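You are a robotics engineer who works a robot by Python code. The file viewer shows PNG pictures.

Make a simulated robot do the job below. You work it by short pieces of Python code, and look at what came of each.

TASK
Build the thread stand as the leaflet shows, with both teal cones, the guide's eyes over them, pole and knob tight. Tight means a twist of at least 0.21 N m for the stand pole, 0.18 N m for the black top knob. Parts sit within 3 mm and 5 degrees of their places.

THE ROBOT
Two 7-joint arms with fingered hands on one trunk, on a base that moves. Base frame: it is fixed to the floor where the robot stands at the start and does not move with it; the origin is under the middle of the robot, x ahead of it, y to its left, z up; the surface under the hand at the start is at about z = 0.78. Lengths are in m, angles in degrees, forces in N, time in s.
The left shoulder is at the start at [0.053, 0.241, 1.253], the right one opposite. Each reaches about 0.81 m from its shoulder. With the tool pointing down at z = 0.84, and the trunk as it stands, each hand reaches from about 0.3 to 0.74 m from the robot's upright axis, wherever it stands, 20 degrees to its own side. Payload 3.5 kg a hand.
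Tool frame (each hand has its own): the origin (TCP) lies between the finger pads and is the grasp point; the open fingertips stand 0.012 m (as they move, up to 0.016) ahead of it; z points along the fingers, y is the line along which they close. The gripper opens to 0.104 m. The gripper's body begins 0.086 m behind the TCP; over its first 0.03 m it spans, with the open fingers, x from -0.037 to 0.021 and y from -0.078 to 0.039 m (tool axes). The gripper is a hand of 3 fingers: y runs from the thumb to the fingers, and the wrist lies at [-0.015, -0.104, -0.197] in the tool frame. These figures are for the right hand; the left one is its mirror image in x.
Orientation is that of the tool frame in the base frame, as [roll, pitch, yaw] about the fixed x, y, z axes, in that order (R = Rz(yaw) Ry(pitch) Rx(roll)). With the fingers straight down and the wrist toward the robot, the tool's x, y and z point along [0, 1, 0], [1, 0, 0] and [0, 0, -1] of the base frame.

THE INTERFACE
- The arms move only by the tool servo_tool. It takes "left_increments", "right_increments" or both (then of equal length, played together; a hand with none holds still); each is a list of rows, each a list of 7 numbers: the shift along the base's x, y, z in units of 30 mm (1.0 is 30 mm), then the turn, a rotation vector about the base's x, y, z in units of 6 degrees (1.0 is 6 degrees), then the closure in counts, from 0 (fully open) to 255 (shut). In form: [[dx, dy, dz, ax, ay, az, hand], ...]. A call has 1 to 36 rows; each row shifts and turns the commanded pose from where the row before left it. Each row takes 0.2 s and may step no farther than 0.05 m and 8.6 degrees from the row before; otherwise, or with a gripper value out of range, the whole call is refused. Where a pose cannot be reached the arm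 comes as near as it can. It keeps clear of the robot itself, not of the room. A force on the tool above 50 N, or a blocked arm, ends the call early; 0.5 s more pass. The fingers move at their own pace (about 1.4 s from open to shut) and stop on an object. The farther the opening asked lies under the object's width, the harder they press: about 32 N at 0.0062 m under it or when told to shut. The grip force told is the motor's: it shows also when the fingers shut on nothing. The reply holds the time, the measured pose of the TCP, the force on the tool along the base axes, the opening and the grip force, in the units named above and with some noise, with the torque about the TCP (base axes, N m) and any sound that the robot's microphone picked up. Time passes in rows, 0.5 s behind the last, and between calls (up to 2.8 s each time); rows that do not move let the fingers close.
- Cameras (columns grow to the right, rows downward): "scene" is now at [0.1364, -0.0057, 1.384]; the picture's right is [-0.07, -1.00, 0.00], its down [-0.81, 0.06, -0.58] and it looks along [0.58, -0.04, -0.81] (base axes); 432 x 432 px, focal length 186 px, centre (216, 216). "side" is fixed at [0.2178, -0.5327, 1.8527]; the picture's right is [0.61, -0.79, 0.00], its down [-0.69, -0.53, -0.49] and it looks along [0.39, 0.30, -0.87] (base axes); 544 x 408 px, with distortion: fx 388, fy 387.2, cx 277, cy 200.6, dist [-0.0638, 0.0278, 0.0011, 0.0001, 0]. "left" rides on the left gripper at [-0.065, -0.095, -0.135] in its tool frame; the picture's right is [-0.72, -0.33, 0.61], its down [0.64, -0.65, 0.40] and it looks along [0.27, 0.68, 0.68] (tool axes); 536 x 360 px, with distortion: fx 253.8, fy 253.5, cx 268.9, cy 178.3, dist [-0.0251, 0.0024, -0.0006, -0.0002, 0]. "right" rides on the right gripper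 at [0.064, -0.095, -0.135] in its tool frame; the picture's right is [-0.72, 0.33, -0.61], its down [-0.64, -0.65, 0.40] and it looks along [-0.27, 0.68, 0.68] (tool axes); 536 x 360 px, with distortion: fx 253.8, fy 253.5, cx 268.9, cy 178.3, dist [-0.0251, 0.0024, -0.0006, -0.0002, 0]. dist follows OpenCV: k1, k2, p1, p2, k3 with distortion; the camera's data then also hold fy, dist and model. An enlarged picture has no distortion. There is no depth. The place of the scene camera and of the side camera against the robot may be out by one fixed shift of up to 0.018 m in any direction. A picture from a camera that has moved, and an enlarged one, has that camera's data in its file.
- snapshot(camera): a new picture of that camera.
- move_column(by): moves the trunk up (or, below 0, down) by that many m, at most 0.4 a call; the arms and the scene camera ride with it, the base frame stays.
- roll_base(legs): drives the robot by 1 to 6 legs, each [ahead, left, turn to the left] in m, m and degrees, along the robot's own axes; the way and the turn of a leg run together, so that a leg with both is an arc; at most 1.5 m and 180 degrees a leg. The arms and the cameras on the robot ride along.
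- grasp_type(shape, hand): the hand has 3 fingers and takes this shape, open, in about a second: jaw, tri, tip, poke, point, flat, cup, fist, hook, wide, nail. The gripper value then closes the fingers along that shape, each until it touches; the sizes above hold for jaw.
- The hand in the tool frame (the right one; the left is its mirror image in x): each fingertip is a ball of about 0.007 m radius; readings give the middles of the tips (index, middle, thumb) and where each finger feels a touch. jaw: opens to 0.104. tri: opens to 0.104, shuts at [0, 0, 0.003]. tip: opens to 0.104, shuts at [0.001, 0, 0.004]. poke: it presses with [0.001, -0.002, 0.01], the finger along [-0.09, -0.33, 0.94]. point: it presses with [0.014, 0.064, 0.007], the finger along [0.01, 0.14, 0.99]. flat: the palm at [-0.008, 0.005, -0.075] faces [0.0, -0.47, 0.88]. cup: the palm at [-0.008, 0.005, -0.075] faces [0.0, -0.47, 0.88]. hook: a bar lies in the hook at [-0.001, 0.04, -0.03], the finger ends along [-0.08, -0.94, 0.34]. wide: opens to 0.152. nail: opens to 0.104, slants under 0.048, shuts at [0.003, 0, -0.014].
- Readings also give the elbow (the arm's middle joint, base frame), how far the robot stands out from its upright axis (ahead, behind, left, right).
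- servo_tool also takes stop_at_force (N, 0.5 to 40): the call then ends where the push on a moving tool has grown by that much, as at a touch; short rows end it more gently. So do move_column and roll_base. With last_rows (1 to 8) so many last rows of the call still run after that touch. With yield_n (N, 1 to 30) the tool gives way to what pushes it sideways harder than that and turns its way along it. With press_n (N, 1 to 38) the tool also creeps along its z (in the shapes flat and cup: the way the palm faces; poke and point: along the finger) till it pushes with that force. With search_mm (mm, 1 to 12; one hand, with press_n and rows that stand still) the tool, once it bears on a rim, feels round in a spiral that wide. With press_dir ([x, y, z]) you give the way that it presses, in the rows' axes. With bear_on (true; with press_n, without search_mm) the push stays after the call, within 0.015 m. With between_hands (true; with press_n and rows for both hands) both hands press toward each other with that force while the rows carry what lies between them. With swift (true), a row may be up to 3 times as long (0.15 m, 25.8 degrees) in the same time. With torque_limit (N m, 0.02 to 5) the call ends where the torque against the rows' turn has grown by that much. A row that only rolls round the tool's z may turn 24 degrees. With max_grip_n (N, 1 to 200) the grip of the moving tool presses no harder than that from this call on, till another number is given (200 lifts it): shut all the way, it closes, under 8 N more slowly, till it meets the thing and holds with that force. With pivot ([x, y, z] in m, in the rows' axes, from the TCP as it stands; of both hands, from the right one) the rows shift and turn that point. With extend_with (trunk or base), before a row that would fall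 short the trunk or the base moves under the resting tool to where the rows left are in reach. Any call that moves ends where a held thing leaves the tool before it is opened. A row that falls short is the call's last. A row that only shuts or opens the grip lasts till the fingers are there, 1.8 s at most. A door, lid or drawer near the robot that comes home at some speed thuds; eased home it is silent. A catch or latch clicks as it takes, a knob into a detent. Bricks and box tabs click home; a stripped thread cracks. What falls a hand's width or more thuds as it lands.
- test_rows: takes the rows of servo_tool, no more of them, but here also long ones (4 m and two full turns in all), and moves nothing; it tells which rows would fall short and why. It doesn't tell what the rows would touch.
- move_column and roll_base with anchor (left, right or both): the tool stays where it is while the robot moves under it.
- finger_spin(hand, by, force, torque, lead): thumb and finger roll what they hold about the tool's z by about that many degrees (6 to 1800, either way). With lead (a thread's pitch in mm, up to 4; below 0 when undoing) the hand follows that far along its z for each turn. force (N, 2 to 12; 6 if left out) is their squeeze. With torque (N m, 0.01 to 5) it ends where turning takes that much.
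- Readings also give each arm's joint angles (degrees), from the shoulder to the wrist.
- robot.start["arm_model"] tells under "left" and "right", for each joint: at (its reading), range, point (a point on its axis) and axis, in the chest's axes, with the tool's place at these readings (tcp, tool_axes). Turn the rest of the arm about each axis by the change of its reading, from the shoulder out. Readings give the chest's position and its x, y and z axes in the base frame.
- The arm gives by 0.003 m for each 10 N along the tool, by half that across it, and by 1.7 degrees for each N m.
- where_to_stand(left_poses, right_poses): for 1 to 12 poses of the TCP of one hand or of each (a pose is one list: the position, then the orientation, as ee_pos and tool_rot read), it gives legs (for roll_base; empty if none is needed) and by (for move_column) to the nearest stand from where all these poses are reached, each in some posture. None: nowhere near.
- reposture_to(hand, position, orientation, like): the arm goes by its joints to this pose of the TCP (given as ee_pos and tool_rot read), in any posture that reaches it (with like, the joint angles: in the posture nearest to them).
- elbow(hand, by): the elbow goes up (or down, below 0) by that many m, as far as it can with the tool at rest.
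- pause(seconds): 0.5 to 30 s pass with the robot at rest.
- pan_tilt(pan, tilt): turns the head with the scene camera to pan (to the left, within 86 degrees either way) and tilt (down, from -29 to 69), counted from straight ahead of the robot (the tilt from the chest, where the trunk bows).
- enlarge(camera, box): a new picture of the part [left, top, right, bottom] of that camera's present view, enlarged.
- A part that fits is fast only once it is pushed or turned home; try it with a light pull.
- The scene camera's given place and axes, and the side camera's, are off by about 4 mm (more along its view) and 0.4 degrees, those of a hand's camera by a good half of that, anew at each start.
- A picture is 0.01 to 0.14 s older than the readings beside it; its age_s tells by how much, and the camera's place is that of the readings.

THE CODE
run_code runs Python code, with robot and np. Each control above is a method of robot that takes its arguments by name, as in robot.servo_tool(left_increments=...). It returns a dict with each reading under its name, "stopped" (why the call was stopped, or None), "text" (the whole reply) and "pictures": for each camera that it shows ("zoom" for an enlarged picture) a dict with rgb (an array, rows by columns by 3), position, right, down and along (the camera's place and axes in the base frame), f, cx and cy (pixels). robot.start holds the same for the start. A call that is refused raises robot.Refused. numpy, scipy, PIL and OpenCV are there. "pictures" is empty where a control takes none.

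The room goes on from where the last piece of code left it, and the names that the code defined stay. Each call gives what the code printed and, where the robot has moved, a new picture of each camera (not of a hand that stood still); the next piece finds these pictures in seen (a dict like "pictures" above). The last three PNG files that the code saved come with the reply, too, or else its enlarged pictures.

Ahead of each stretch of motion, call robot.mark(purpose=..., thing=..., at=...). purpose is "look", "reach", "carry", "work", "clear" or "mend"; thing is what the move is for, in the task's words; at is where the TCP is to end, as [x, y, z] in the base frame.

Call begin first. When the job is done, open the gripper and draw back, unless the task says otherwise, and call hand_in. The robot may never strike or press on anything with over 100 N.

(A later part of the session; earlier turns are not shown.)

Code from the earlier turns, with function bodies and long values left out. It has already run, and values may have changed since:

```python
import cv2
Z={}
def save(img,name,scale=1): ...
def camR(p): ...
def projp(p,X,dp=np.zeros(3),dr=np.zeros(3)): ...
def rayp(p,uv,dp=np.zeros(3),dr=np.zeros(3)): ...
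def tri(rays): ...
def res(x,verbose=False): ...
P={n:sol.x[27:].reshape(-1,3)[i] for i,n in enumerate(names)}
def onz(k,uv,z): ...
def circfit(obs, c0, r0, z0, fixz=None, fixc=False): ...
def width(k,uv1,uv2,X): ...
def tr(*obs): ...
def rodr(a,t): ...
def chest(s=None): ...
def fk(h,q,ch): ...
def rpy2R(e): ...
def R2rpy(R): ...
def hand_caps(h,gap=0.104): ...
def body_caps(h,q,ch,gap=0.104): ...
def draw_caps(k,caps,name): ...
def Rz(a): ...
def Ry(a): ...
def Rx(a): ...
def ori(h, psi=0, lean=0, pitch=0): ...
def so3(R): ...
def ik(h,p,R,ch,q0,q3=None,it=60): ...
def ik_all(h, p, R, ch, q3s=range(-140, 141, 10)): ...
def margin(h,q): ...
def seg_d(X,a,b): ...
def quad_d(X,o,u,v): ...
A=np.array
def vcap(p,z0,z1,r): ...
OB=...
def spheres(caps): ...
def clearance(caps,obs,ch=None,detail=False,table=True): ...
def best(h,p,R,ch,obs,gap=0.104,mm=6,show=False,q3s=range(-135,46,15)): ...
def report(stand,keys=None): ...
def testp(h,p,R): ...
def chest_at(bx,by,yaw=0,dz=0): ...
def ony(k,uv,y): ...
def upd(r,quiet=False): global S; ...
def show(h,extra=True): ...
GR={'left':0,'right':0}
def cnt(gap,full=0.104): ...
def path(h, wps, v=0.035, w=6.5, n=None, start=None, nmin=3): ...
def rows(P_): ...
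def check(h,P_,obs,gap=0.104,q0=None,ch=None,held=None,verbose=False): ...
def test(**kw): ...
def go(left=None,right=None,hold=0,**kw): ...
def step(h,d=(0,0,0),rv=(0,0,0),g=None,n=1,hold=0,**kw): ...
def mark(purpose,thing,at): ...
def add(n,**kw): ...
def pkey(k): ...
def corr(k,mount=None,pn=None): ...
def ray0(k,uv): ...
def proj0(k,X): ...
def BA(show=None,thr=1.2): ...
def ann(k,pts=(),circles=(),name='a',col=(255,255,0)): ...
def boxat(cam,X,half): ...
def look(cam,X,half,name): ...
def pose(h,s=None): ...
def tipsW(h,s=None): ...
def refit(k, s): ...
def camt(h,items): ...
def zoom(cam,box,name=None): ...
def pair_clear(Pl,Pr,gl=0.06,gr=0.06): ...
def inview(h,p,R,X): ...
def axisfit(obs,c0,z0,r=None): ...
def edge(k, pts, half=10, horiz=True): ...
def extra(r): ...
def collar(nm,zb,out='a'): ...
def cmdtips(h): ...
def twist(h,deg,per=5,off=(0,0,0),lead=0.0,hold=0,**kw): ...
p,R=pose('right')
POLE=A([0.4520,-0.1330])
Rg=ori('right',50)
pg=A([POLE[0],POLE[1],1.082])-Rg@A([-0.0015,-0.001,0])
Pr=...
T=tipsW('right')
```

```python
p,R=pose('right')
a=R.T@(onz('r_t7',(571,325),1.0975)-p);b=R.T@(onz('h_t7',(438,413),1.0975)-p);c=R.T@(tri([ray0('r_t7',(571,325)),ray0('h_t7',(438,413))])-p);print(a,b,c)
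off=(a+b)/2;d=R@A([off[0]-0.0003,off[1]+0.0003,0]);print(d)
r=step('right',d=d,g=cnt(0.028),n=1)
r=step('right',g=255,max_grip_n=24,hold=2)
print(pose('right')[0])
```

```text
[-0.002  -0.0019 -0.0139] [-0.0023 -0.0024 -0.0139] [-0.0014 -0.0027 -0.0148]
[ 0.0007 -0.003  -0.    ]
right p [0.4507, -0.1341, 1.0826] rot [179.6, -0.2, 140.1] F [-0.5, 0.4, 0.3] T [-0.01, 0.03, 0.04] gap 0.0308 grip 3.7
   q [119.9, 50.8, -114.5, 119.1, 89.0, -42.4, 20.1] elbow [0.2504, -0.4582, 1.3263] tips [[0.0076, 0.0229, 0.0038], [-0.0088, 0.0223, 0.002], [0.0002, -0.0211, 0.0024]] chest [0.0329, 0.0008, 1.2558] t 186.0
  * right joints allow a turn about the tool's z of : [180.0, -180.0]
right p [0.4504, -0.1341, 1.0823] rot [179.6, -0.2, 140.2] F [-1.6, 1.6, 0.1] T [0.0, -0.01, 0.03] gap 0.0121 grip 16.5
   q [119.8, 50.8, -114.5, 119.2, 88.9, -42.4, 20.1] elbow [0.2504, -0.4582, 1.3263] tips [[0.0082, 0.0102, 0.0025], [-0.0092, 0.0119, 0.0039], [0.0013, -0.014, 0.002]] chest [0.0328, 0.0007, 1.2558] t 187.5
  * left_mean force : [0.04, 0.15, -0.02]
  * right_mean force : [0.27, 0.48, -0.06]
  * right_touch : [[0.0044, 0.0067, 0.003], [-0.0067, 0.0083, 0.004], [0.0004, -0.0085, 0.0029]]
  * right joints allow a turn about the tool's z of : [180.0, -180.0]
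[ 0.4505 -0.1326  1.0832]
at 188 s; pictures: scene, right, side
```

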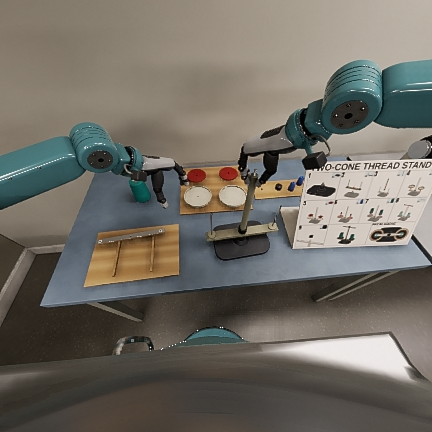

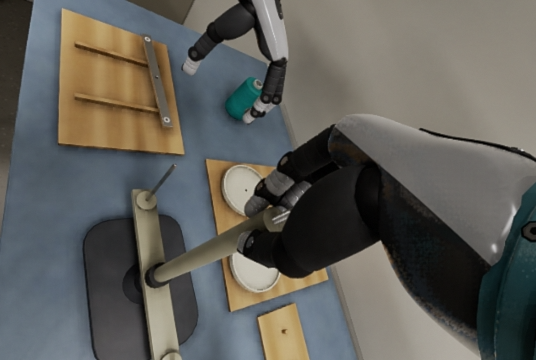

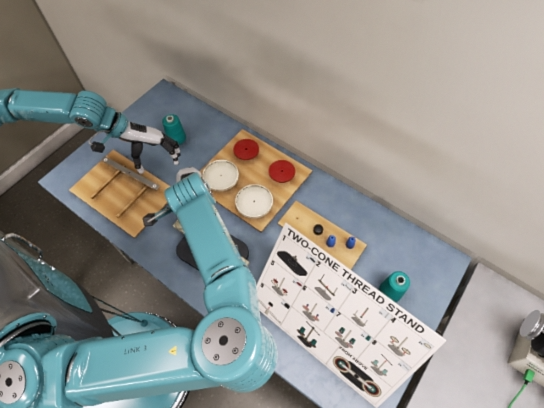

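```python
mark('work','stand pole, screw it tight',[0.4505,-0.1326,1.083])
r=twist('right',-12,per=4,off=(-0.0005,0,0),hold=2,torque_limit=0.3)
collar('l_q9',0.8462)
```

```text
right p [0.451, -0.1338, 1.0824] rot [179.5, -0.3, 128.3] F [-1.3, 0.7, -0.8] T [-0.02, -0.04, 0.05] gap 0.0096 grip 23.7
   q [120.9, 49.8, -115.1, 123.1, 76.3, -46.2, 42.5] elbow [0.2539, -0.4543, 1.3362] tips [[0.0094, 0.0088, 0.0023], [-0.0082, 0.0122, 0.004], [-0.0008, -0.0143, 0.0013]] chest [0.0326, 0.0009, 1.2558] t 188.8
  * left_mean force : [-0.06, -0.36, -0.31]
  * right_mean force : [-2.12, 1.4, -0.25]
  * right_touch : [[0.0047, 0.0074, 0.0029], [-0.005, 0.0093, 0.0058], [-0.0013, -0.0082, 0.002]]
  * right joints allow a turn about the tool's z of : [160.0, -190.0]
pose [ 0.4512 -0.1321  1.0832]
at 189 s; pictures: scene, right, side, a.png
```

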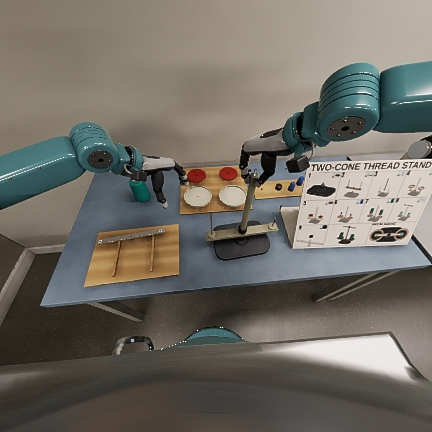

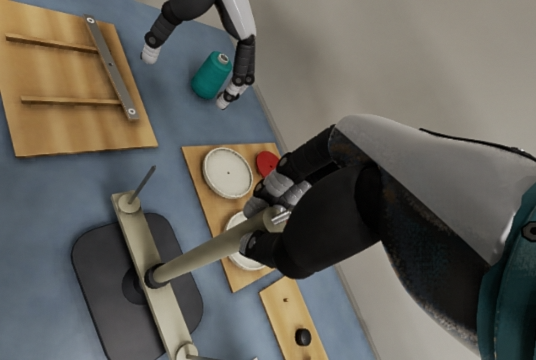

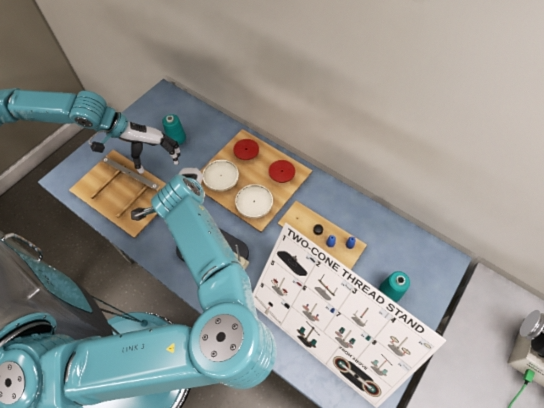

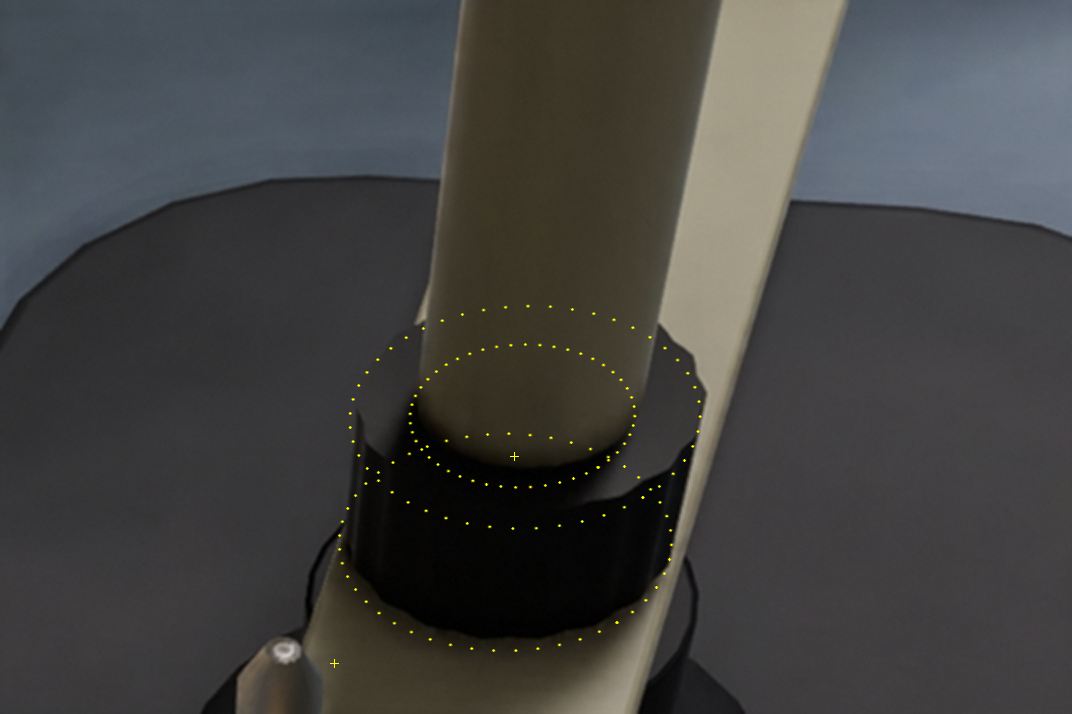

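```python
rw=[[-0.0008/4/0.03,0.0006/4/0.03,0,0,0,-4/6,255]]*4+[[0,0,0,0,0,0,255]]*2
r=upd(robot.servo_tool(right_increments=rw,torque_limit=0.25));show('right');extra(r)
collar('l_q10',0.8462)
def crop2(k1,k2,box,name,s=4):
    im=[cv2.resize(np.clip(Z[k]['rgb'][box[1]:box[3],box[0]:box[2]].astype(float)*3,0,255).astype(np.uint8),None,fx=s,fy=s,interpolation=cv2.INTER_CUBIC) for k in (k1,k2)]
    save(np.hstack(im),name)
crop2('l_q9','l_q10',(160,140,370,340),'b',3)
```

```text
right p [0.4506, -0.1316, 1.0816] rot [179.6, -0.1, 112.0] F [-0.9, -0.1, 0.3] T [-0.02, -0.03, 0.12] gap 0.0086 grip 24.5
   q [121.6, 46.4, -115.1, 126.9, 65.7, -56.1, 68.5] elbow [0.2634, -0.4416, 1.3429] tips [[0.0094, 0.0088, 0.0023], [-0.0085, 0.0122, 0.0039], [-0.0033, -0.013, 0.0019]] chest [0.0322, -0.0008, 1.255] t 190.3
  * left_mean force : [0.05, 0.51, 0.26]
  * right_mean force : [-1.89, 0.82, 0.22]
  * right_touch : [[0.0065, 0.0064, 0.0032], [-0.0084, 0.0089, 0.0064], [-0.0029, -0.0083, 0.002]]
  * right joints allow a turn about the tool's z of : [150.0, -210.0]
at 190 s; pictures: scene, right, side, a.png, b.png
```

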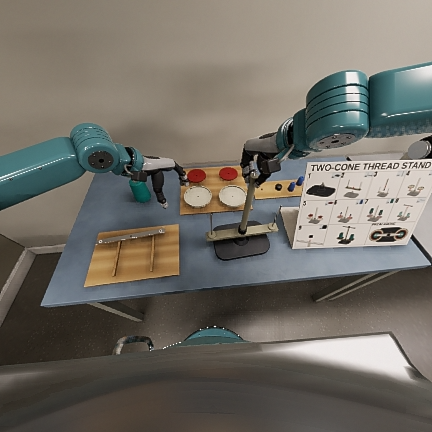

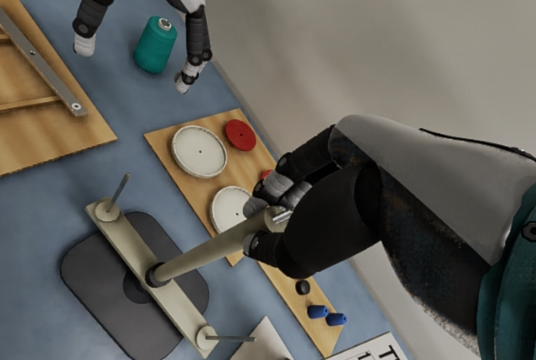

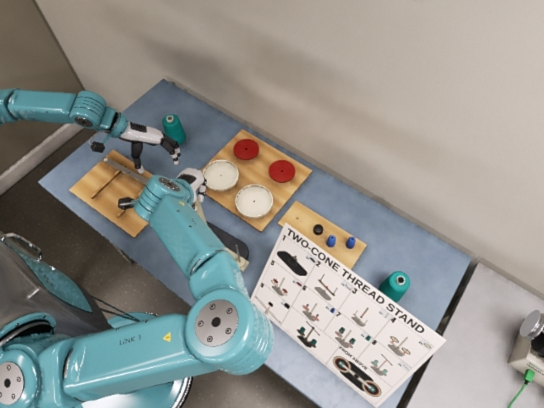

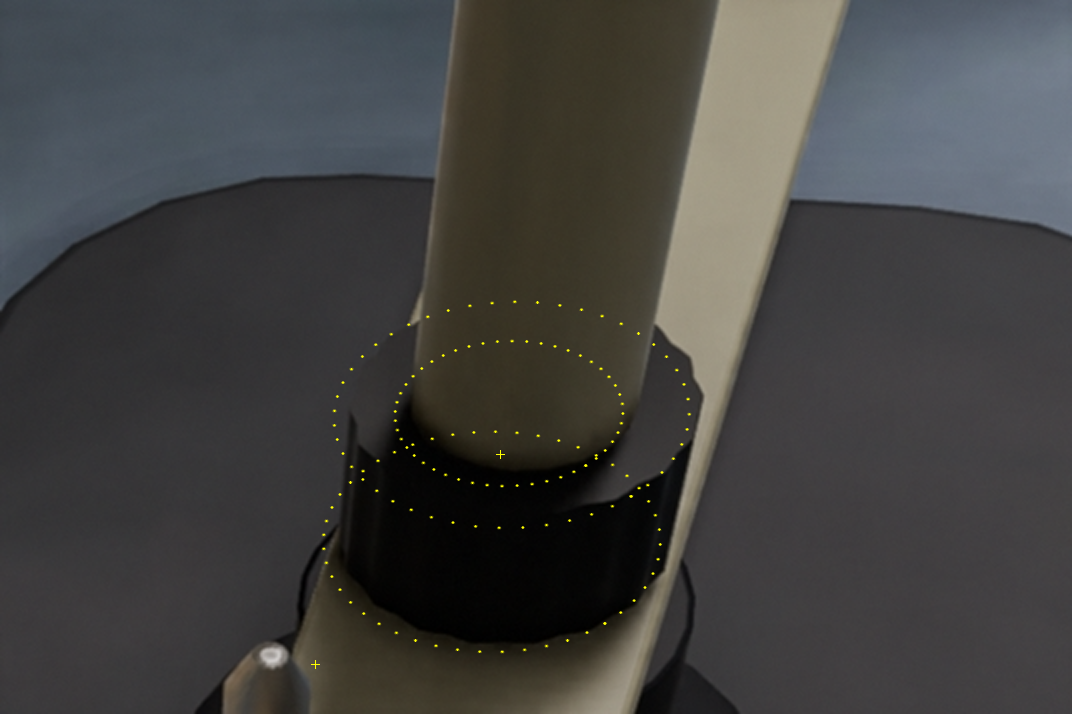

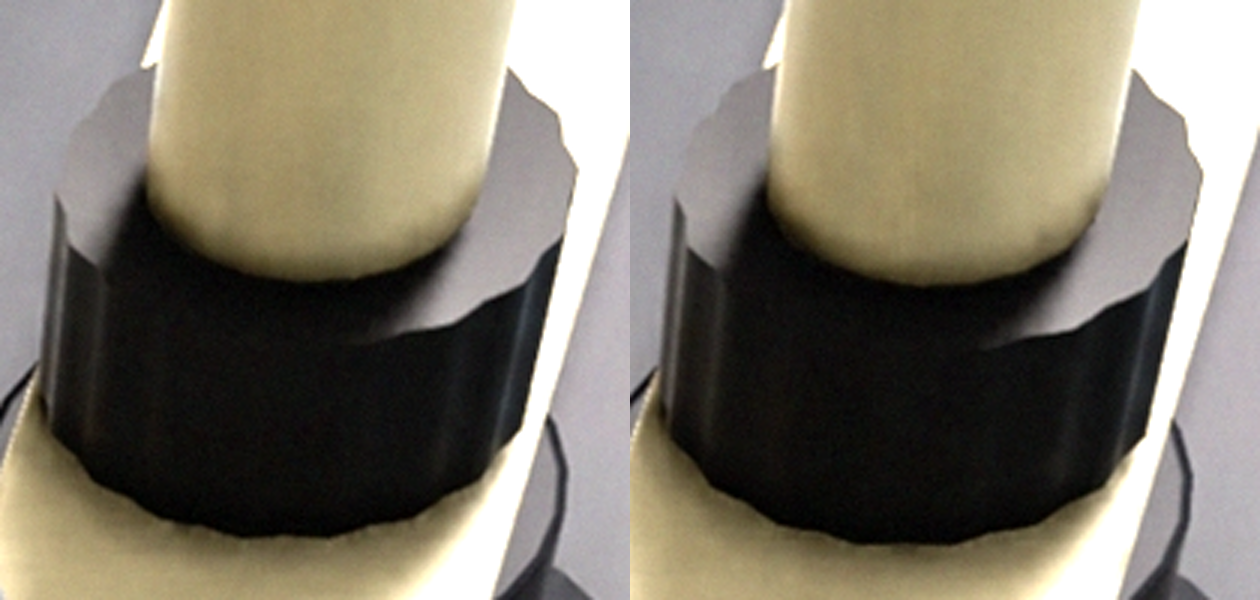

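```python
p,R=pose('right');POLE=A([0.4515,-0.1330]);OB['pole']=vcap(POLE,0.84,1.09,0.0095);OB['pstud']=vcap(POLE,1.09,1.113,0.003)
GR['right']=cnt(0.055)
Rs_=ori('right',10,88);ps=A([POLE[0],POLE[1],1.055])-Rs_@A([0,0,0.001])
Pr=path('right',[([POLE[0],POLE[1],1.084],ori('right',20,20),None),([POLE[0],POLE[1],1.075],ori('right',15,55),None),(ps,Rs_,cnt(0.04))],v=0.012,w=6.5)
q=check('right',Pr,['pole','pstud','spR','spL'],0.05,verbose=True);test(right=Pr)
Pt=[(ps,ori('right',10-5*i,88),255) for i in range(13)]
check('right',Pt,['spR','spL'],0.02,q0=q,verbose=True)
GR['right']=255
```

```text
0 [ 0.45  -0.133  1.082] True (0.013, 'pole', 'th2') [ 121.   47. -115.  126.   67.  -55.   68.] [ 0.258 -0.446  1.34 ]
1 [ 0.451 -0.133  1.083] True (0.013, 'pole', 'th2') [ 120.   50. -114.  126.   69.  -51.   66.] [ 0.25  -0.456  1.333]
2 [ 0.451 -0.133  1.084] True (0.013, 'pole', 'th2') [ 119.   53. -114.  124.   73.  -46.   63.] [ 0.241 -0.467  1.323]
3 [ 0.451 -0.133  1.084] True (0.012, 'pole', 'th2') [ 117.   56. -114.  123.   78.  -41.   60.] [ 0.233 -0.477  1.313]
4 [ 0.452 -0.133  1.084] True (0.012, 'pole', 'th2') [ 115.   59. -113.  122.   82.  -36.   57.] [ 0.224 -0.486  1.303]
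5 [ 0.452 -0.133  1.082] True (0.012, 'pole', 'th2') [ 112.   61. -113.  120.   87.  -31.   54.] [ 0.217 -0.493  1.292]
6 [ 0.452 -0.133  1.081] True (0.012, 'pole', 'th2') [ 109.   63. -112.  119.   94.  -27.   48.] [ 0.21  -0.498  1.281]
7 [ 0.452 -0.133  1.079] True (0.013, 'pole', 'th2') [ 105.   65. -111.  118.  103.  -23.   40.] [ 0.204 -0.503  1.269]
8 [ 0.452 -0.133  1.076] True (0.013, 'pole', 'th2') [  99.   66. -107.  116.  115.  -20.   30.] [ 0.198 -0.507  1.254]
9 [ 0.452 -0.133  1.074] True (0.013, 'pole', 'th2') [  90.   68. -100.  114.  128.  -19.   18.] [ 0.192 -0.509  1.235]
10 [ 0.452 -0.133  1.071] True (0.013, 'pole', 'th2') [ 78.  68. -91. 113. 140. -19.   6.] [ 0.185 -0.51   1.213]
11 [ 0.452 -0.133  1.068] True (0.013, 'pole', 'th2') [ 66.  68. -81. 111. 152. -20.  -6.] [ 0.178 -0.509  1.189]
12 [ 0.452 -0.133  1.064] True (0.013, 'pole', 'th2') [ 55.  66. -72. 108. 161. -22. -15.] [ 0.171 -0.506  1.166]
13 [ 0.452 -0.134  1.059] True (0.013, 'pole', 'th2') [ 43.  63. -60. 106. 164. -25. -18.] [ 0.16  -0.499  1.136]
14 [ 0.452 -0.134  1.056] True (0.013, 'pole', 'th2') [ 35.  60. -52. 104. 164. -27. -19.] [ 0.152 -0.491  1.115]
15 [ 0.452 -0.134  1.055] True (0.013, 'pole', 'th2') [ 33.  59. -50. 104. 164. -28. -19.] [ 0.15  -0.488  1.108]
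rows 16 min clearance ((0.012, 'pole', 'th2'), 3, True) ik fails [] end q [ 33.  59. -50. 104. 164. -28. -19.] elbow [ 0.15  -0.488  1.108]
every row is in reach
0 [ 0.452 -0.134  1.055] True (0.058, 'spR', 'backM') [ 27.  59. -45. 108. 164. -21. -20.] [ 0.135 -0.49   1.102]
1 [ 0.452 -0.134  1.055] True (0.06, 'spR', 'backM') [ 22.  59. -41. 112. 164. -14. -22.] [ 0.122 -0.49   1.095]
2 [ 0.452 -0.134  1.055] True (0.061, 'spR', 'backM') [ 16.  58. -37. 116. 164.  -7. -24.] [ 0.108 -0.487  1.086]
3 [ 0.452 -0.134  1.055] True (0.063, 'spR', 'backM') [ 11.  56. -33. 120. 163.  -1. -26.] [ 0.095 -0.482  1.075]
4 [ 0.452 -0.134  1.055] True (0.064, 'spR', 'backM') [  7.  53. -30. 123. 162.   6. -28.] [ 0.083 -0.474  1.062]
5 [ 0.452 -0.134  1.055] True (0.065, 'spR', 'backM') [  3.  50. -27. 126. 160.  12. -29.] [ 0.071 -0.463  1.048]
6 [ 0.452 -0.134  1.055] True (0.066, 'spR', 'backM') [  1.  46. -26. 129. 157.  18. -31.] [ 0.06  -0.45   1.033]
7 [ 0.452 -0.134  1.055] True (0.068, 'spR', 'backM') [ -2.  42. -26. 131. 153.  24. -32.] [ 0.05  -0.433  1.019]
8 [ 0.452 -0.134  1.055] True (0.071, 'spR', 'backM') [ -3.  37. -26. 132. 149.  29. -34.] [ 0.041 -0.414  1.004]
9 [ 0.452 -0.134  1.055] True (0.074, 'spR', 'backM') [ -5.  32. -26. 133. 145.  34. -36.] [ 0.032 -0.391  0.991]
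10 [ 0.452 -0.134  1.055] True (0.078, 'spR', 'backM') [ -6.  27. -27. 134. 140.  38. -37.] [ 0.023 -0.366  0.978]
11 [ 0.452 -0.134  1.055] True (0.06, 'self', 'fore') [ -7.  21. -28. 134. 134.  41. -38.] [ 0.016 -0.339  0.969]
rows 12 min clearance ((0.058, 'spR', 'backM'), 0, True) ik fails [] end q [ -7.  21. -28. 134. 134.  41. -38.] elbow [ 0.016 -0.339  0.969]
at 190 s; pictures: scene, side
```

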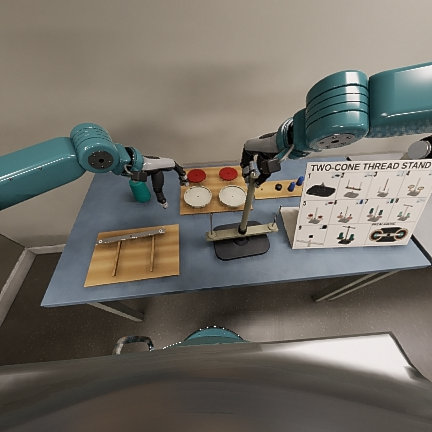

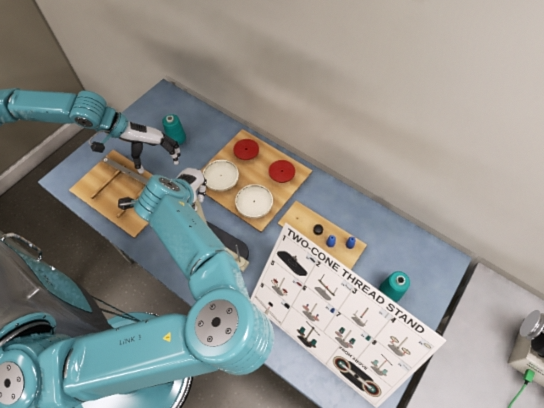

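```python
ch=chest()
for h,psis in (('right',(40,20,0,-20,-40,-60)),):
  for ln in (70,88):
    for psi in psis:
        Rr=ori(h,psi,ln);out=[]
        for q in ik_all(h,A([0.4515,-0.133,1.05]),Rr,ch,range(-120,61,30)):
            if q[1]>100: continue
            cl=clearance(body_caps(h,q,ch,0.02),['spR','spL'],ch)
            out.append(f"{q[2]:.0f}:[{q[4]:.0f},{q[5]:.0f},{q[6]:.0f}]z{fk(h,q,ch)[2][3][2]:.2f}c{cl[0]*1000:.0f}")
        print(h,ln,psi,' '.join(out))
```

```text
right 70 40 -120:[5,56,142]z1.24c28 -90:[162,-58,-22]z1.19c29 -90:[-18,58,158]z1.19c28 -60:[140,-64,-8]z1.13c28 -60:[-40,64,172]z1.13c28 -30:[118,-77,3]z1.07c28 0:[92,-100,9]z1.02c28 0:[-88,100,-171]z1.02c28
right 70 20 -120:[14,29,136]z1.24c77 -90:[164,-29,-19]z1.19c77 -90:[-16,29,161]z1.19c76 -60:[139,-35,0]z1.14c77 -30:[115,-49,15]z1.08c77 -30:[-65,49,-165]z1.08c76 0:[89,-77,22]z1.00c77 0:[-91,77,-158]z1.00c76 30:[60,-112,13]z0.99c61 30:[-120,112,-167]z0.99c61
right 70 0 -120:[-84,-12,-124]z1.24c83 -120:[96,12,56]z1.24c83 -90:[-67,-2,-146]z1.20c83 -90:[113,2,34]z1.20c83 -60:[83,-8,59]z1.15c83 -60:[-97,8,-121]z1.15c83 -30:[82,-24,52]z1.09c83 -30:[-98,24,-128]z1.09c83 0:[73,-58,40]z0.98c83 0:[-107,58,-140]z0.98c83 30:[52,-101,18]z0.98c-1 30:[-128,101,-162]z0.98c-1
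right 70 -20 -120:[150,40,5]z1.22c83 -90:[-21,-35,169]z1.18c83 -90:[159,35,-11]z1.18c83 -60:[-9,-32,150]z1.14c83 -30:[13,-33,117]z1.07c83 0:[41,-55,60]z0.96c83 0:[-139,55,-120]z0.96c83
right 70 -40 -120:[158,78,3]z1.21c86 -90:[-22,-72,167]z1.14c86 -90:[158,72,-13]z1.14c86 -60:[-20,-66,151]z1.08c86 -60:[160,66,-29]z1.08c86 -30:[-13,-58,122]z1.00c85 0:[12,-57,51]z0.97c-46
right 70 -60 -120:[-8,-113,-167]z1.19c53 -90:[-24,-106,167]z1.10c53 -90:[156,106,-13]z1.10c53 -60:[-35,-93,144]z1.01c53 -60:[145,93,-36]z1.01c53 -30:[-41,-66,111]z0.95c16 -30:[139,66,-69]z0.95c16
right 88 40 -120:[-160,-70,-39]z1.20c-6 -120:[20,70,141]z1.20c-6 -90:[-3,68,155]z1.16c-6 -60:[155,-71,-12]z1.11c-6 -60:[-25,71,168]z1.11c-6 -30:[130,-80,1]z1.05c-6 0:[103,-98,10]z1.02c-6 0:[-77,98,-170]z1.02c-6
right 88 20 -120:[-146,-46,-55]z1.21c51 -120:[34,46,125]z1.21c51 -90:[11,41,142]z1.16c51 -60:[-15,41,161]z1.12c51 -30:[136,-50,2]z1.05c51 0:[104,-73,17]z0.99c51 0:[-76,73,-163]z0.99c51 30:[76,-105,17]z0.98c51 30:[-104,105,-163]z0.98c51
right 88 0 -120:[-107,-33,-96]z1.21c55 -120:[73,33,84]z1.21c55 -90:[-122,-23,-86]z1.17c55 -90:[58,23,94]z1.17c55 -60:[-154,-15,-61]z1.13c55 -60:[27,15,119]z1.13c55 -30:[137,-18,0]z1.07c55 0:[94,-48,26]z0.98c55 0:[-86,48,-154]z0.98c55 30:[70,-89,20]z0.96c-9 30:[-110,89,-160]z0.96c-9
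right 88 -20 -120:[-64,-48,-141]z1.20c61 -120:[116,48,39]z1.20c61 -90:[-64,-37,-149]z1.16c61 -90:[116,37,31]z1.16c61 -60:[-60,-27,-159]z1.11c61 -60:[120,27,21]z1.11c61 -30:[-30,-13,161]z1.05c61 -30:[150,13,-19]z1.05c61 0:[63,-33,46]z0.96c61 0:[-117,33,-134]z0.96c61
right 88 -40 -120:[-47,-79,-159]z1.17c70 -120:[133,80,21]z1.17c71 -90:[-50,-67,-170]z1.11c70 -90:[130,67,10]z1.11c71 -60:[131,55,-2]z1.06c71 -30:[-40,-36,152]z1.00c70 -30:[140,36,-28]z1.00c71 0:[33,-31,49]z0.96c-14 0:[-147,31,-131]z0.96c-14
right 88 -60 -120:[-35,-113,-162]z1.14c54 -120:[145,113,18]z1.14c54 -90:[131,97,-1]z1.07c54 -60:[-57,-78,165]z1.00c54 -60:[123,78,-15]z1.00c54 -30:[-60,-46,143]z0.96c18 -30:[120,46,-37]z0.96c18
at 190 s; pictures: none, as the robot has not moved
```

```python
mark('reach','stand pole, side grip for tightening',[0.4515,-0.133,1.05])
r=step('right',g=cnt(0.06))
Pr=path('right',[([POLE[0],POLE[1],1.084],ori('right',22,20),None),([POLE[0],POLE[1],1.075],ori('right',22,48),None)],v=0.012,w=6.5)
r=go(right=Pr)
r=upd(robot.elbow(hand='right',by=-0.30));show('right');extra(r)
Rs_=ori('right',22,88);ps=A([POLE[0],POLE[1],1.05])-Rs_@A([0,0,0.001])
Pr=path('right',[(ps,Rs_,cnt(0.04))],v=0.012,w=6.5)
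q=check('right',Pr,['pole','pstud','spR','spL'],0.05,verbose=True);test(right=Pr)
```

```text
right p [0.4508, -0.1314, 1.082] rot [179.6, -0.1, 111.9] F [-0.2, -0.5, -0.3] T [0.01, -0.02, 0.0] gap 0.0583 grip 0.0
   q [121.7, 46.3, -115.0, 126.8, 65.9, -56.2, 68.5] elbow [0.2616, -0.44, 1.3456] tips [[0.0093, 0.037, 0.0046], [-0.0092, 0.0369, 0.0041], [0.0004, -0.0379, 0.0016]] chest [0.0323, -0.0007, 1.255] t 192.1
  * left_mean force : [0.04, 0.0, 0.06]
  * right_mean force : [-0.23, -0.07, 0.24]
  * right joints allow a turn about the tool's z of : [150.0, -210.0]
right p [0.4519, -0.1334, 1.0755] rot [179.7, -47.9, 112.5] F [-0.4, -0.4, -0.5] T [-0.01, 0.0, 0.02] gap 0.0583 grip 0.1
   q [95.3, 64.4, -101.2, 111.7, 122.0, -28.1, 18.1] elbow [0.2059, -0.4995, 1.2487] tips [[0.0093, 0.037, 0.0046], [-0.0092, 0.0369, 0.0041], [0.0004, -0.0379, 0.0016]] chest [0.0323, -0.0007, 1.255] t 194.4
  * right joints allow a turn about the tool's z of : [180.0, -130.0]
right p [0.4503, -0.1323, 1.0751] rot [179.8, -47.9, 112.4] F [0.4, -0.6, -1.2] T [-0.04, 0.03, -0.03] gap 0.0583 grip 0.1
   q [31.7, 15.6, 3.3, 111.9, 68.2, -98.0, 24.8] elbow [0.2075, -0.3198, 1.0075] tips [[0.0093, 0.037, 0.0046], [-0.0092, 0.0369, 0.0041], [0.0004, -0.0379, 0.0016]] chest [0.0325, 0.0002, 1.2544] t 197.3
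  * right hand out of reach, approached as far as the arm can : row 1
0 [ 0.45  -0.132  1.074] True (0.013, 'pole', 'th2') [ 31.  15.   4. 111.  69. -98.  25.] [ 0.205 -0.321  1.004]
1 [ 0.45  -0.133  1.071] True (0.013, 'pole', 'th2') [ 30.  14.   6. 109.  72. -97.  24.] [ 0.199 -0.317  0.999]
2 [ 0.451 -0.133  1.067] True (0.013, 'pole', 'th2') [ 28.  13.   8. 106.  75. -96.  23.] [ 0.193 -0.31   0.993]
3 [ 0.451 -0.133  1.064] True (0.013, 'pole', 'th2') [ 27.  11.  10. 103.  78. -95.  22.] [ 0.187 -0.304  0.989]
4 [ 0.451 -0.133  1.06 ] True (0.013, 'pole', 'th2') [ 26.  10.  12. 100.  81. -94.  21.] [ 0.182 -0.297  0.984]
5 [ 0.451 -0.134  1.057] True (0.013, 'pole', 'th2') [ 25.   8.  14.  97.  83. -93.  20.] [ 0.177 -0.289  0.981]
6 [ 0.452 -0.134  1.053] True (0.013, 'pole', 'th2') [ 24.   6.  15.  94.  86. -93.  19.] [ 0.173 -0.282  0.978]
7 [ 0.452 -0.134  1.051] True (0.013, 'pole', 'th2') [ 23.   5.  16.  92.  88. -93.  19.] [ 0.171 -0.276  0.976]
8 [ 0.452 -0.134  1.05 ] True (0.013, 'pole', 'th2') [ 23.   5.  17.  91.  89. -93.  18.] [ 0.17  -0.275  0.975]
rows 9 min clearance ((0.013, 'pole', 'th2'), 0, True) ik fails [] end q [ 23.   5.  17.  91.  89. -93.  18.] elbow [ 0.17  -0.275  0.975]
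every row is in reach
at 197 s; pictures: scene, right, side
```

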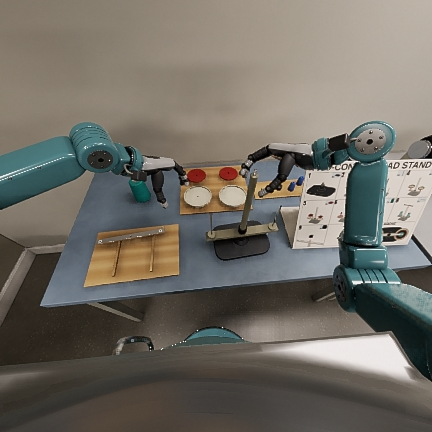

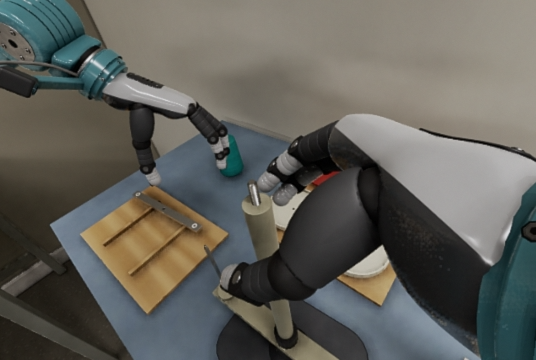

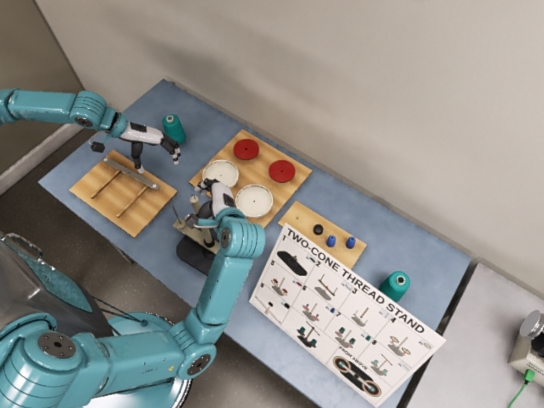

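```python
r=go(right=Pr,hold=1)
print(pose('right')[0],ps)
T=tipsW('right')
look('right',A([0.4515,-0.133,1.07]),0.045,'r_u1');ann('r_u1',[],[(t,0.007) for t in T],'a')
look('scene',A([0.4515,-0.133,1.06]),0.04,'h_u1');ann('h_u1',[],[(t,0.007) for t in T],'b')
look('side',A([0.4515,-0.133,1.06]),0.04,'s_u1');ann('s_u1',[],[(t,0.007) for t in T],'c')
```

```text
right p [0.4521, -0.1345, 1.0496] rot [-169.5, -88.0, 101.6] F [0.0, 0.2, -0.2] T [0.0, 0.01, 0.01] gap 0.0391 grip 0.1
   q [21.4, 12.8, 8.4, 91.2, 96.6, -84.6, 18.4] elbow [0.1601, -0.3119, 0.9778] tips [[0.009, 0.0264, 0.0035], [-0.0091, 0.0272, 0.0036], [0.0009, -0.0281, 0.0038]] chest [0.0326, 0.0002, 1.2541] t 199.5
  * right joints allow a turn about the tool's z of : [140.0, -80.0]
[ 0.4517 -0.1338  1.0499] [ 0.4519 -0.1339  1.05  ]
at 200 s; pictures: scene, right, side, a.png, b.png, c.png
```

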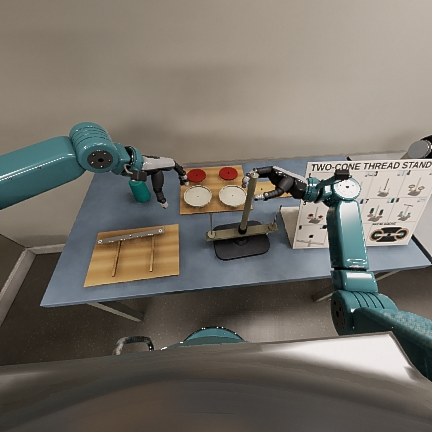

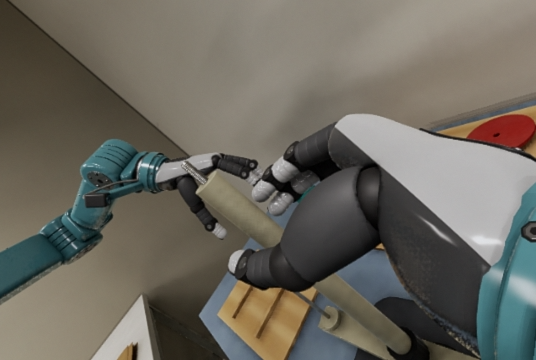

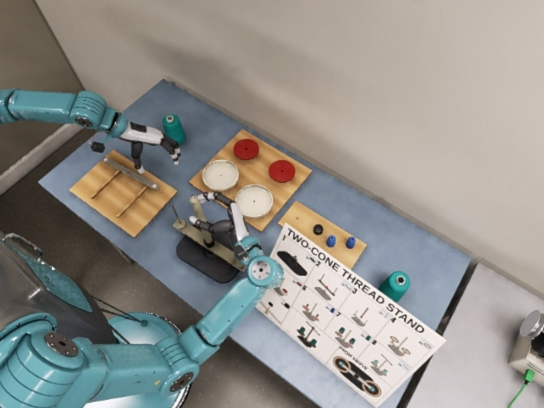

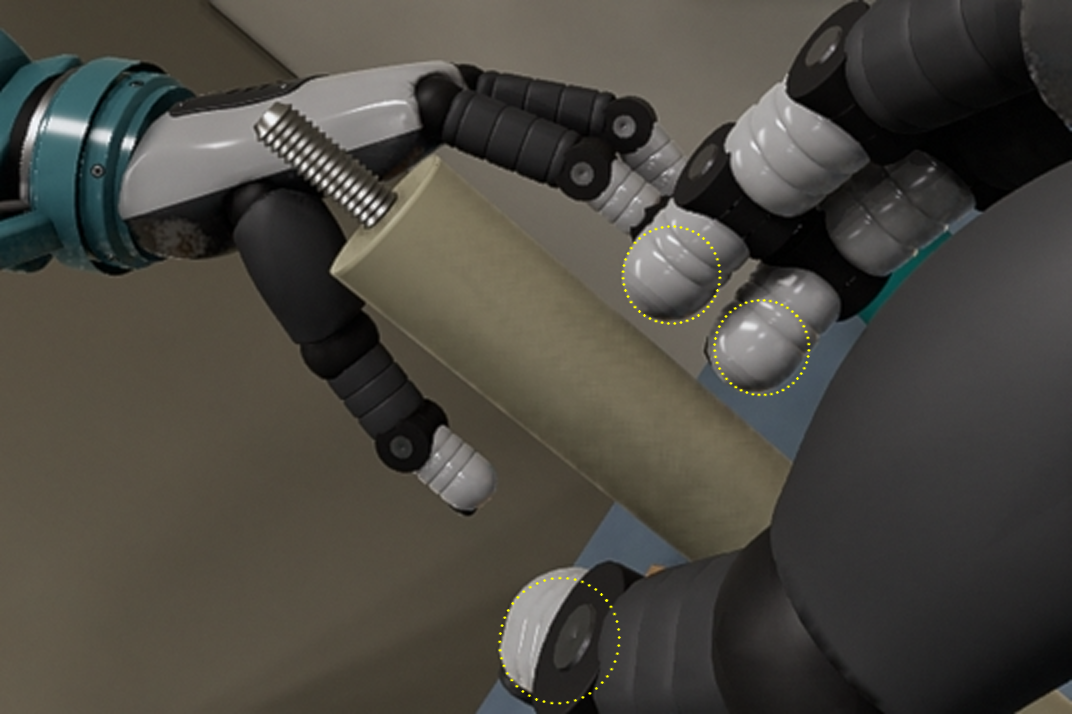

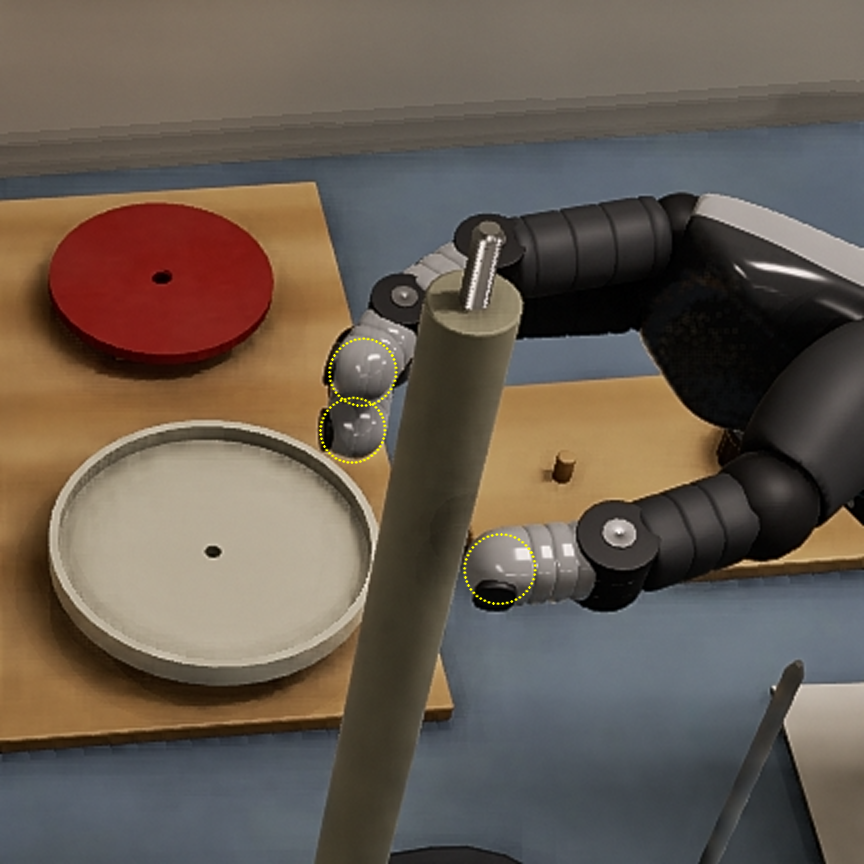

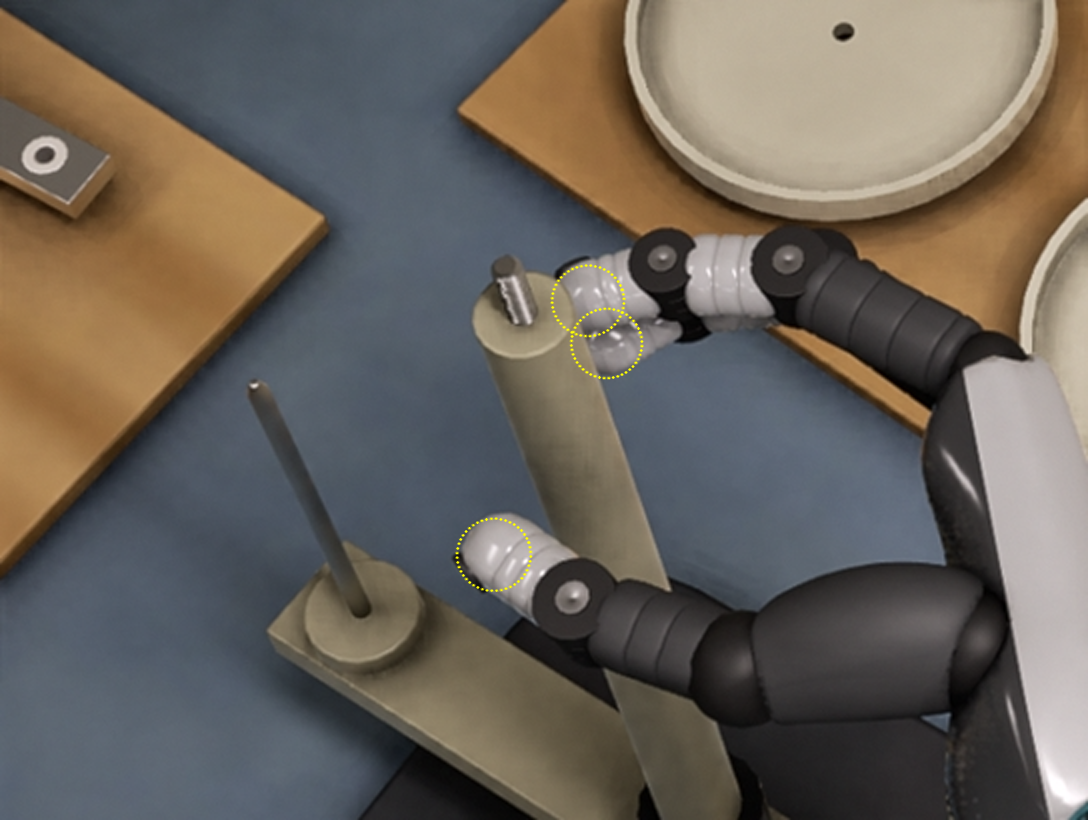

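```python
add('cSh',r_u1=(384,213),h_u1=(474,303),s_u1=(523,314));add('cTop',r_u1=(270,119),h_u1=(489,230),s_u1=(505,265))
add('trayR',h_u1=(213,551));add('feltR',h_u1=(162,277));add('trayL',s_u1=(843,32));add('gR',s_u1=(44,155));add('b1NL',s_u1=(459,109));add('b2FR',s_u1=(327,219))
BA(['cSh','cTop'])
p,R=pose('right');c=A([P['cSh'][0],P['cSh'][1],p[2]]);off=R.T@(c-p);print('pole in tool',off)
```

```text
res b3NL l_p2 [-0.7  1.5]
  res b1NR l_k2 [-1.4 -1.6]
  res b1NR s_s1 [-1.6 -0.1]
  res knob r_p3 [-1.6 -0.2]
  res armNR h_arm [ 1.5 -0.1]
side [ 7.5  3.4 -6.1] [0.   0.48 0.05]
scene [13.7 -1.5 -8.9] [0.16 0.23 0.28]
right [ 0.4 -0.   1.1] [-0.08  0.01  0.1 ]
left [-3.9 -1.8 -0.3] [-0.14 -0.17  0.15]
cSh [ 0.4525 -0.1329  1.0978]
cTop [ 0.4527 -0.1326  1.1152]
pole in tool [0.     0.0011 0.0005]
at 200 s; pictures: none, as the robot has not moved
```

```python
mark('work','stand pole, tighten it',[0.4527,-0.1334,1.05])
r=step('right',d=R@A([0,0.0012,-0.0005]),g=cnt(0.028),n=1)
r=step('right',g=255,max_grip_n=200,hold=2)
collar('l_u2',0.8462)
```

```text
right p [0.4538, -0.1342, 1.0504] rot [-167.7, -88.0, 100.0] F [-0.2, 1.1, -0.6] T [0.0, 0.0, -0.01] gap 0.0291 grip 0.0
   q [21.7, 12.8, 8.4, 90.8, 96.5, -84.6, 18.3] elbow [0.163, -0.3146, 0.9816] tips [[0.0082, 0.0204, 0.0042], [-0.0087, 0.0199, 0.0038], [0.0002, -0.02, 0.002]] chest [0.0326, 0.0005, 1.2541] t 200.2
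  * right joints allow a turn about the tool's z of : [140.0, -80.0]
right p [0.4547, -0.1321, 1.0473] rot [-162.4, -87.8, 94.7] F [3.3, 3.4, -2.7] T [-0.08, 0.05, 0.0] gap 0.0092 grip 31.7
   q [21.8, 12.8, 8.1, 90.7, 96.3, -84.6, 18.4] elbow [0.1662, -0.3122, 0.9774] tips [[0.0111, 0.0099, 0.0033], [-0.0065, 0.0112, 0.0046], [0.0007, -0.0165, 0.0021]] chest [0.034, 0.0001, 1.2544] t 202.5
  * left_mean force : [-0.01, 0.09, 0.05]
  * right_mean force : [1.81, 1.84, -0.11]
  * right_touch : [[0.0111, 0.0066, 0.0023], [-0.0068, 0.0073, 0.0026], [0.0007, -0.0114, 0.0014]]
  * right joints allow a turn about the tool's z of : [140.0, -80.0]
at 202 s; pictures: scene, right, side, a.png
```

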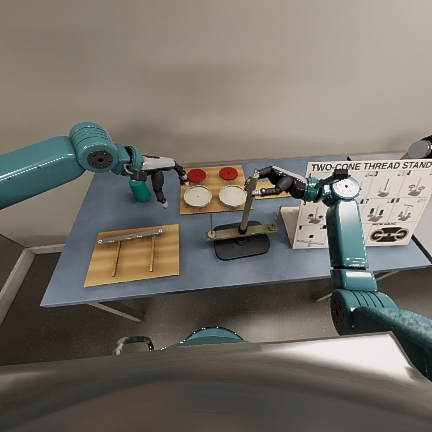

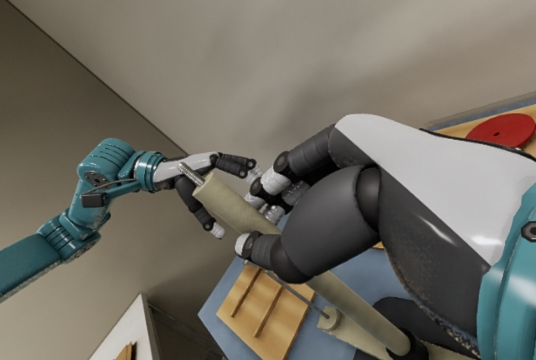

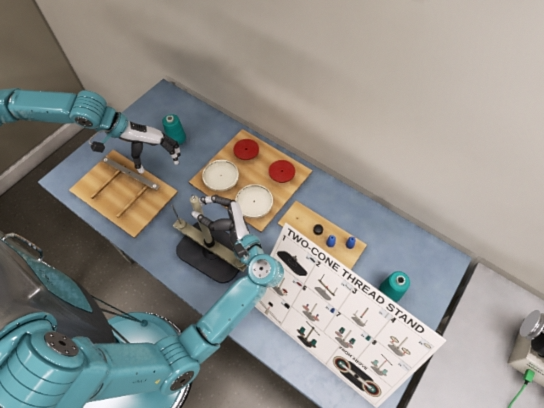

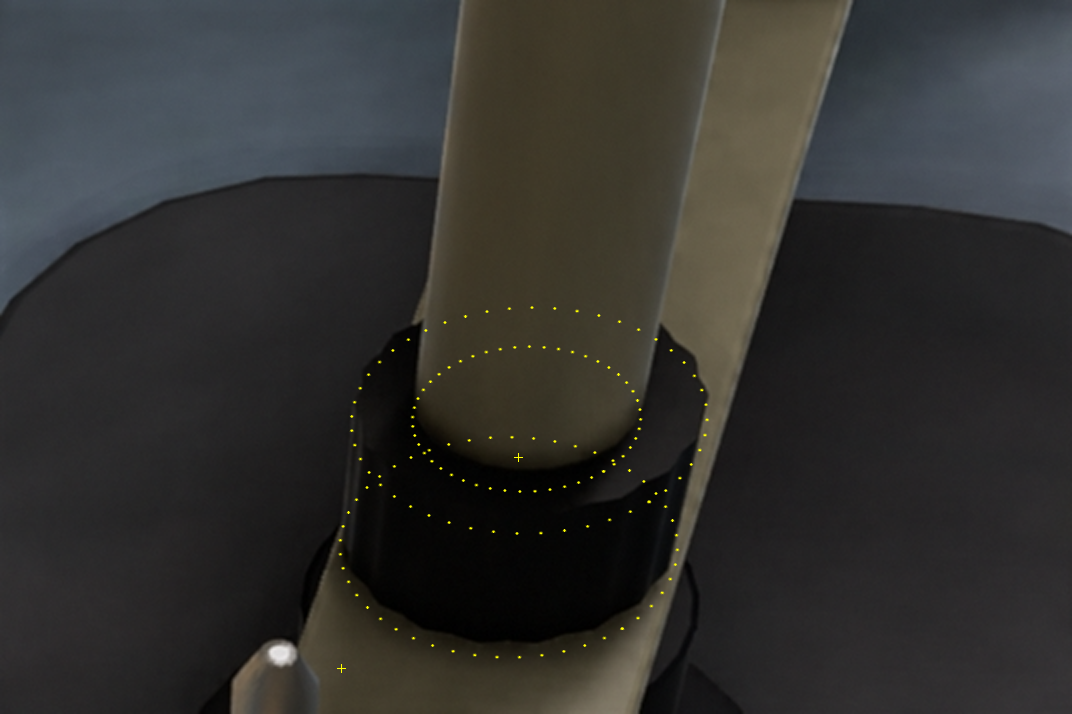

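```python
def tw(h,deg,n,d=(0,0,0),off=(0,0,0),hold=2,**kw):
    p,R=pose(h);piv=R@A(off,float)
    rw=[[float(d[0]/n/0.03),float(d[1]/n/0.03),float(d[2]/n/0.03),0,0,float(deg/n/6),float(GR[h])]]*n+[[0,0,0,0,0,0,float(GR[h])]]*hold
    if np.linalg.norm(piv)>0: kw['pivot']=[float(v) for v in piv]
    r=upd(robot.servo_tool(**{h+'_increments':rw},**kw));show(h);extra(r);p,R=pose(h);print('pose',p,'psi',np.degrees(np.arctan2(R[1,1],R[0,1])).round(1));return r
r=tw('right',-12,4,d=(0.0009,0.0009,-0.0003),off=(0,-0.002,0.001),torque_limit=0.33)
collar('l_u3',0.8462)
crop2('l_u2','l_u3',(160,140,370,340),'b',3)
```

```text
right p [0.4535, -0.1313, 1.0477] rot [-162.6, -87.6, 83.0] F [2.3, 5.7, -1.7] T [-0.12, 0.2, 0.2] gap 0.0095 grip 31.8
   q [12.8, 13.0, 8.5, 102.4, 92.5, -71.4, 22.7] elbow [0.1208, -0.3132, 0.9651] tips [[0.0139, 0.0086, 0.0042], [-0.0074, 0.01, 0.0041], [0.0007, -0.0165, 0.0021]] chest [0.034, 0.0006, 1.2547] t 203.8
  * left_mean force : [0.31, 0.15, -0.37]
  * right_mean force : [2.14, 5.69, -2.83]
  * right_touch : [[0.0144, 0.006, 0.0007], [-0.0078, 0.0071, 0.0018], [0.0011, -0.0111, 0.0013]]
  * right joints allow a turn about the tool's z of : [160.0, -100.0]
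pose [ 0.4546 -0.1316  1.0484] psi 10.4
at 204 s; pictures: scene, right, side, a.png, b.png
```

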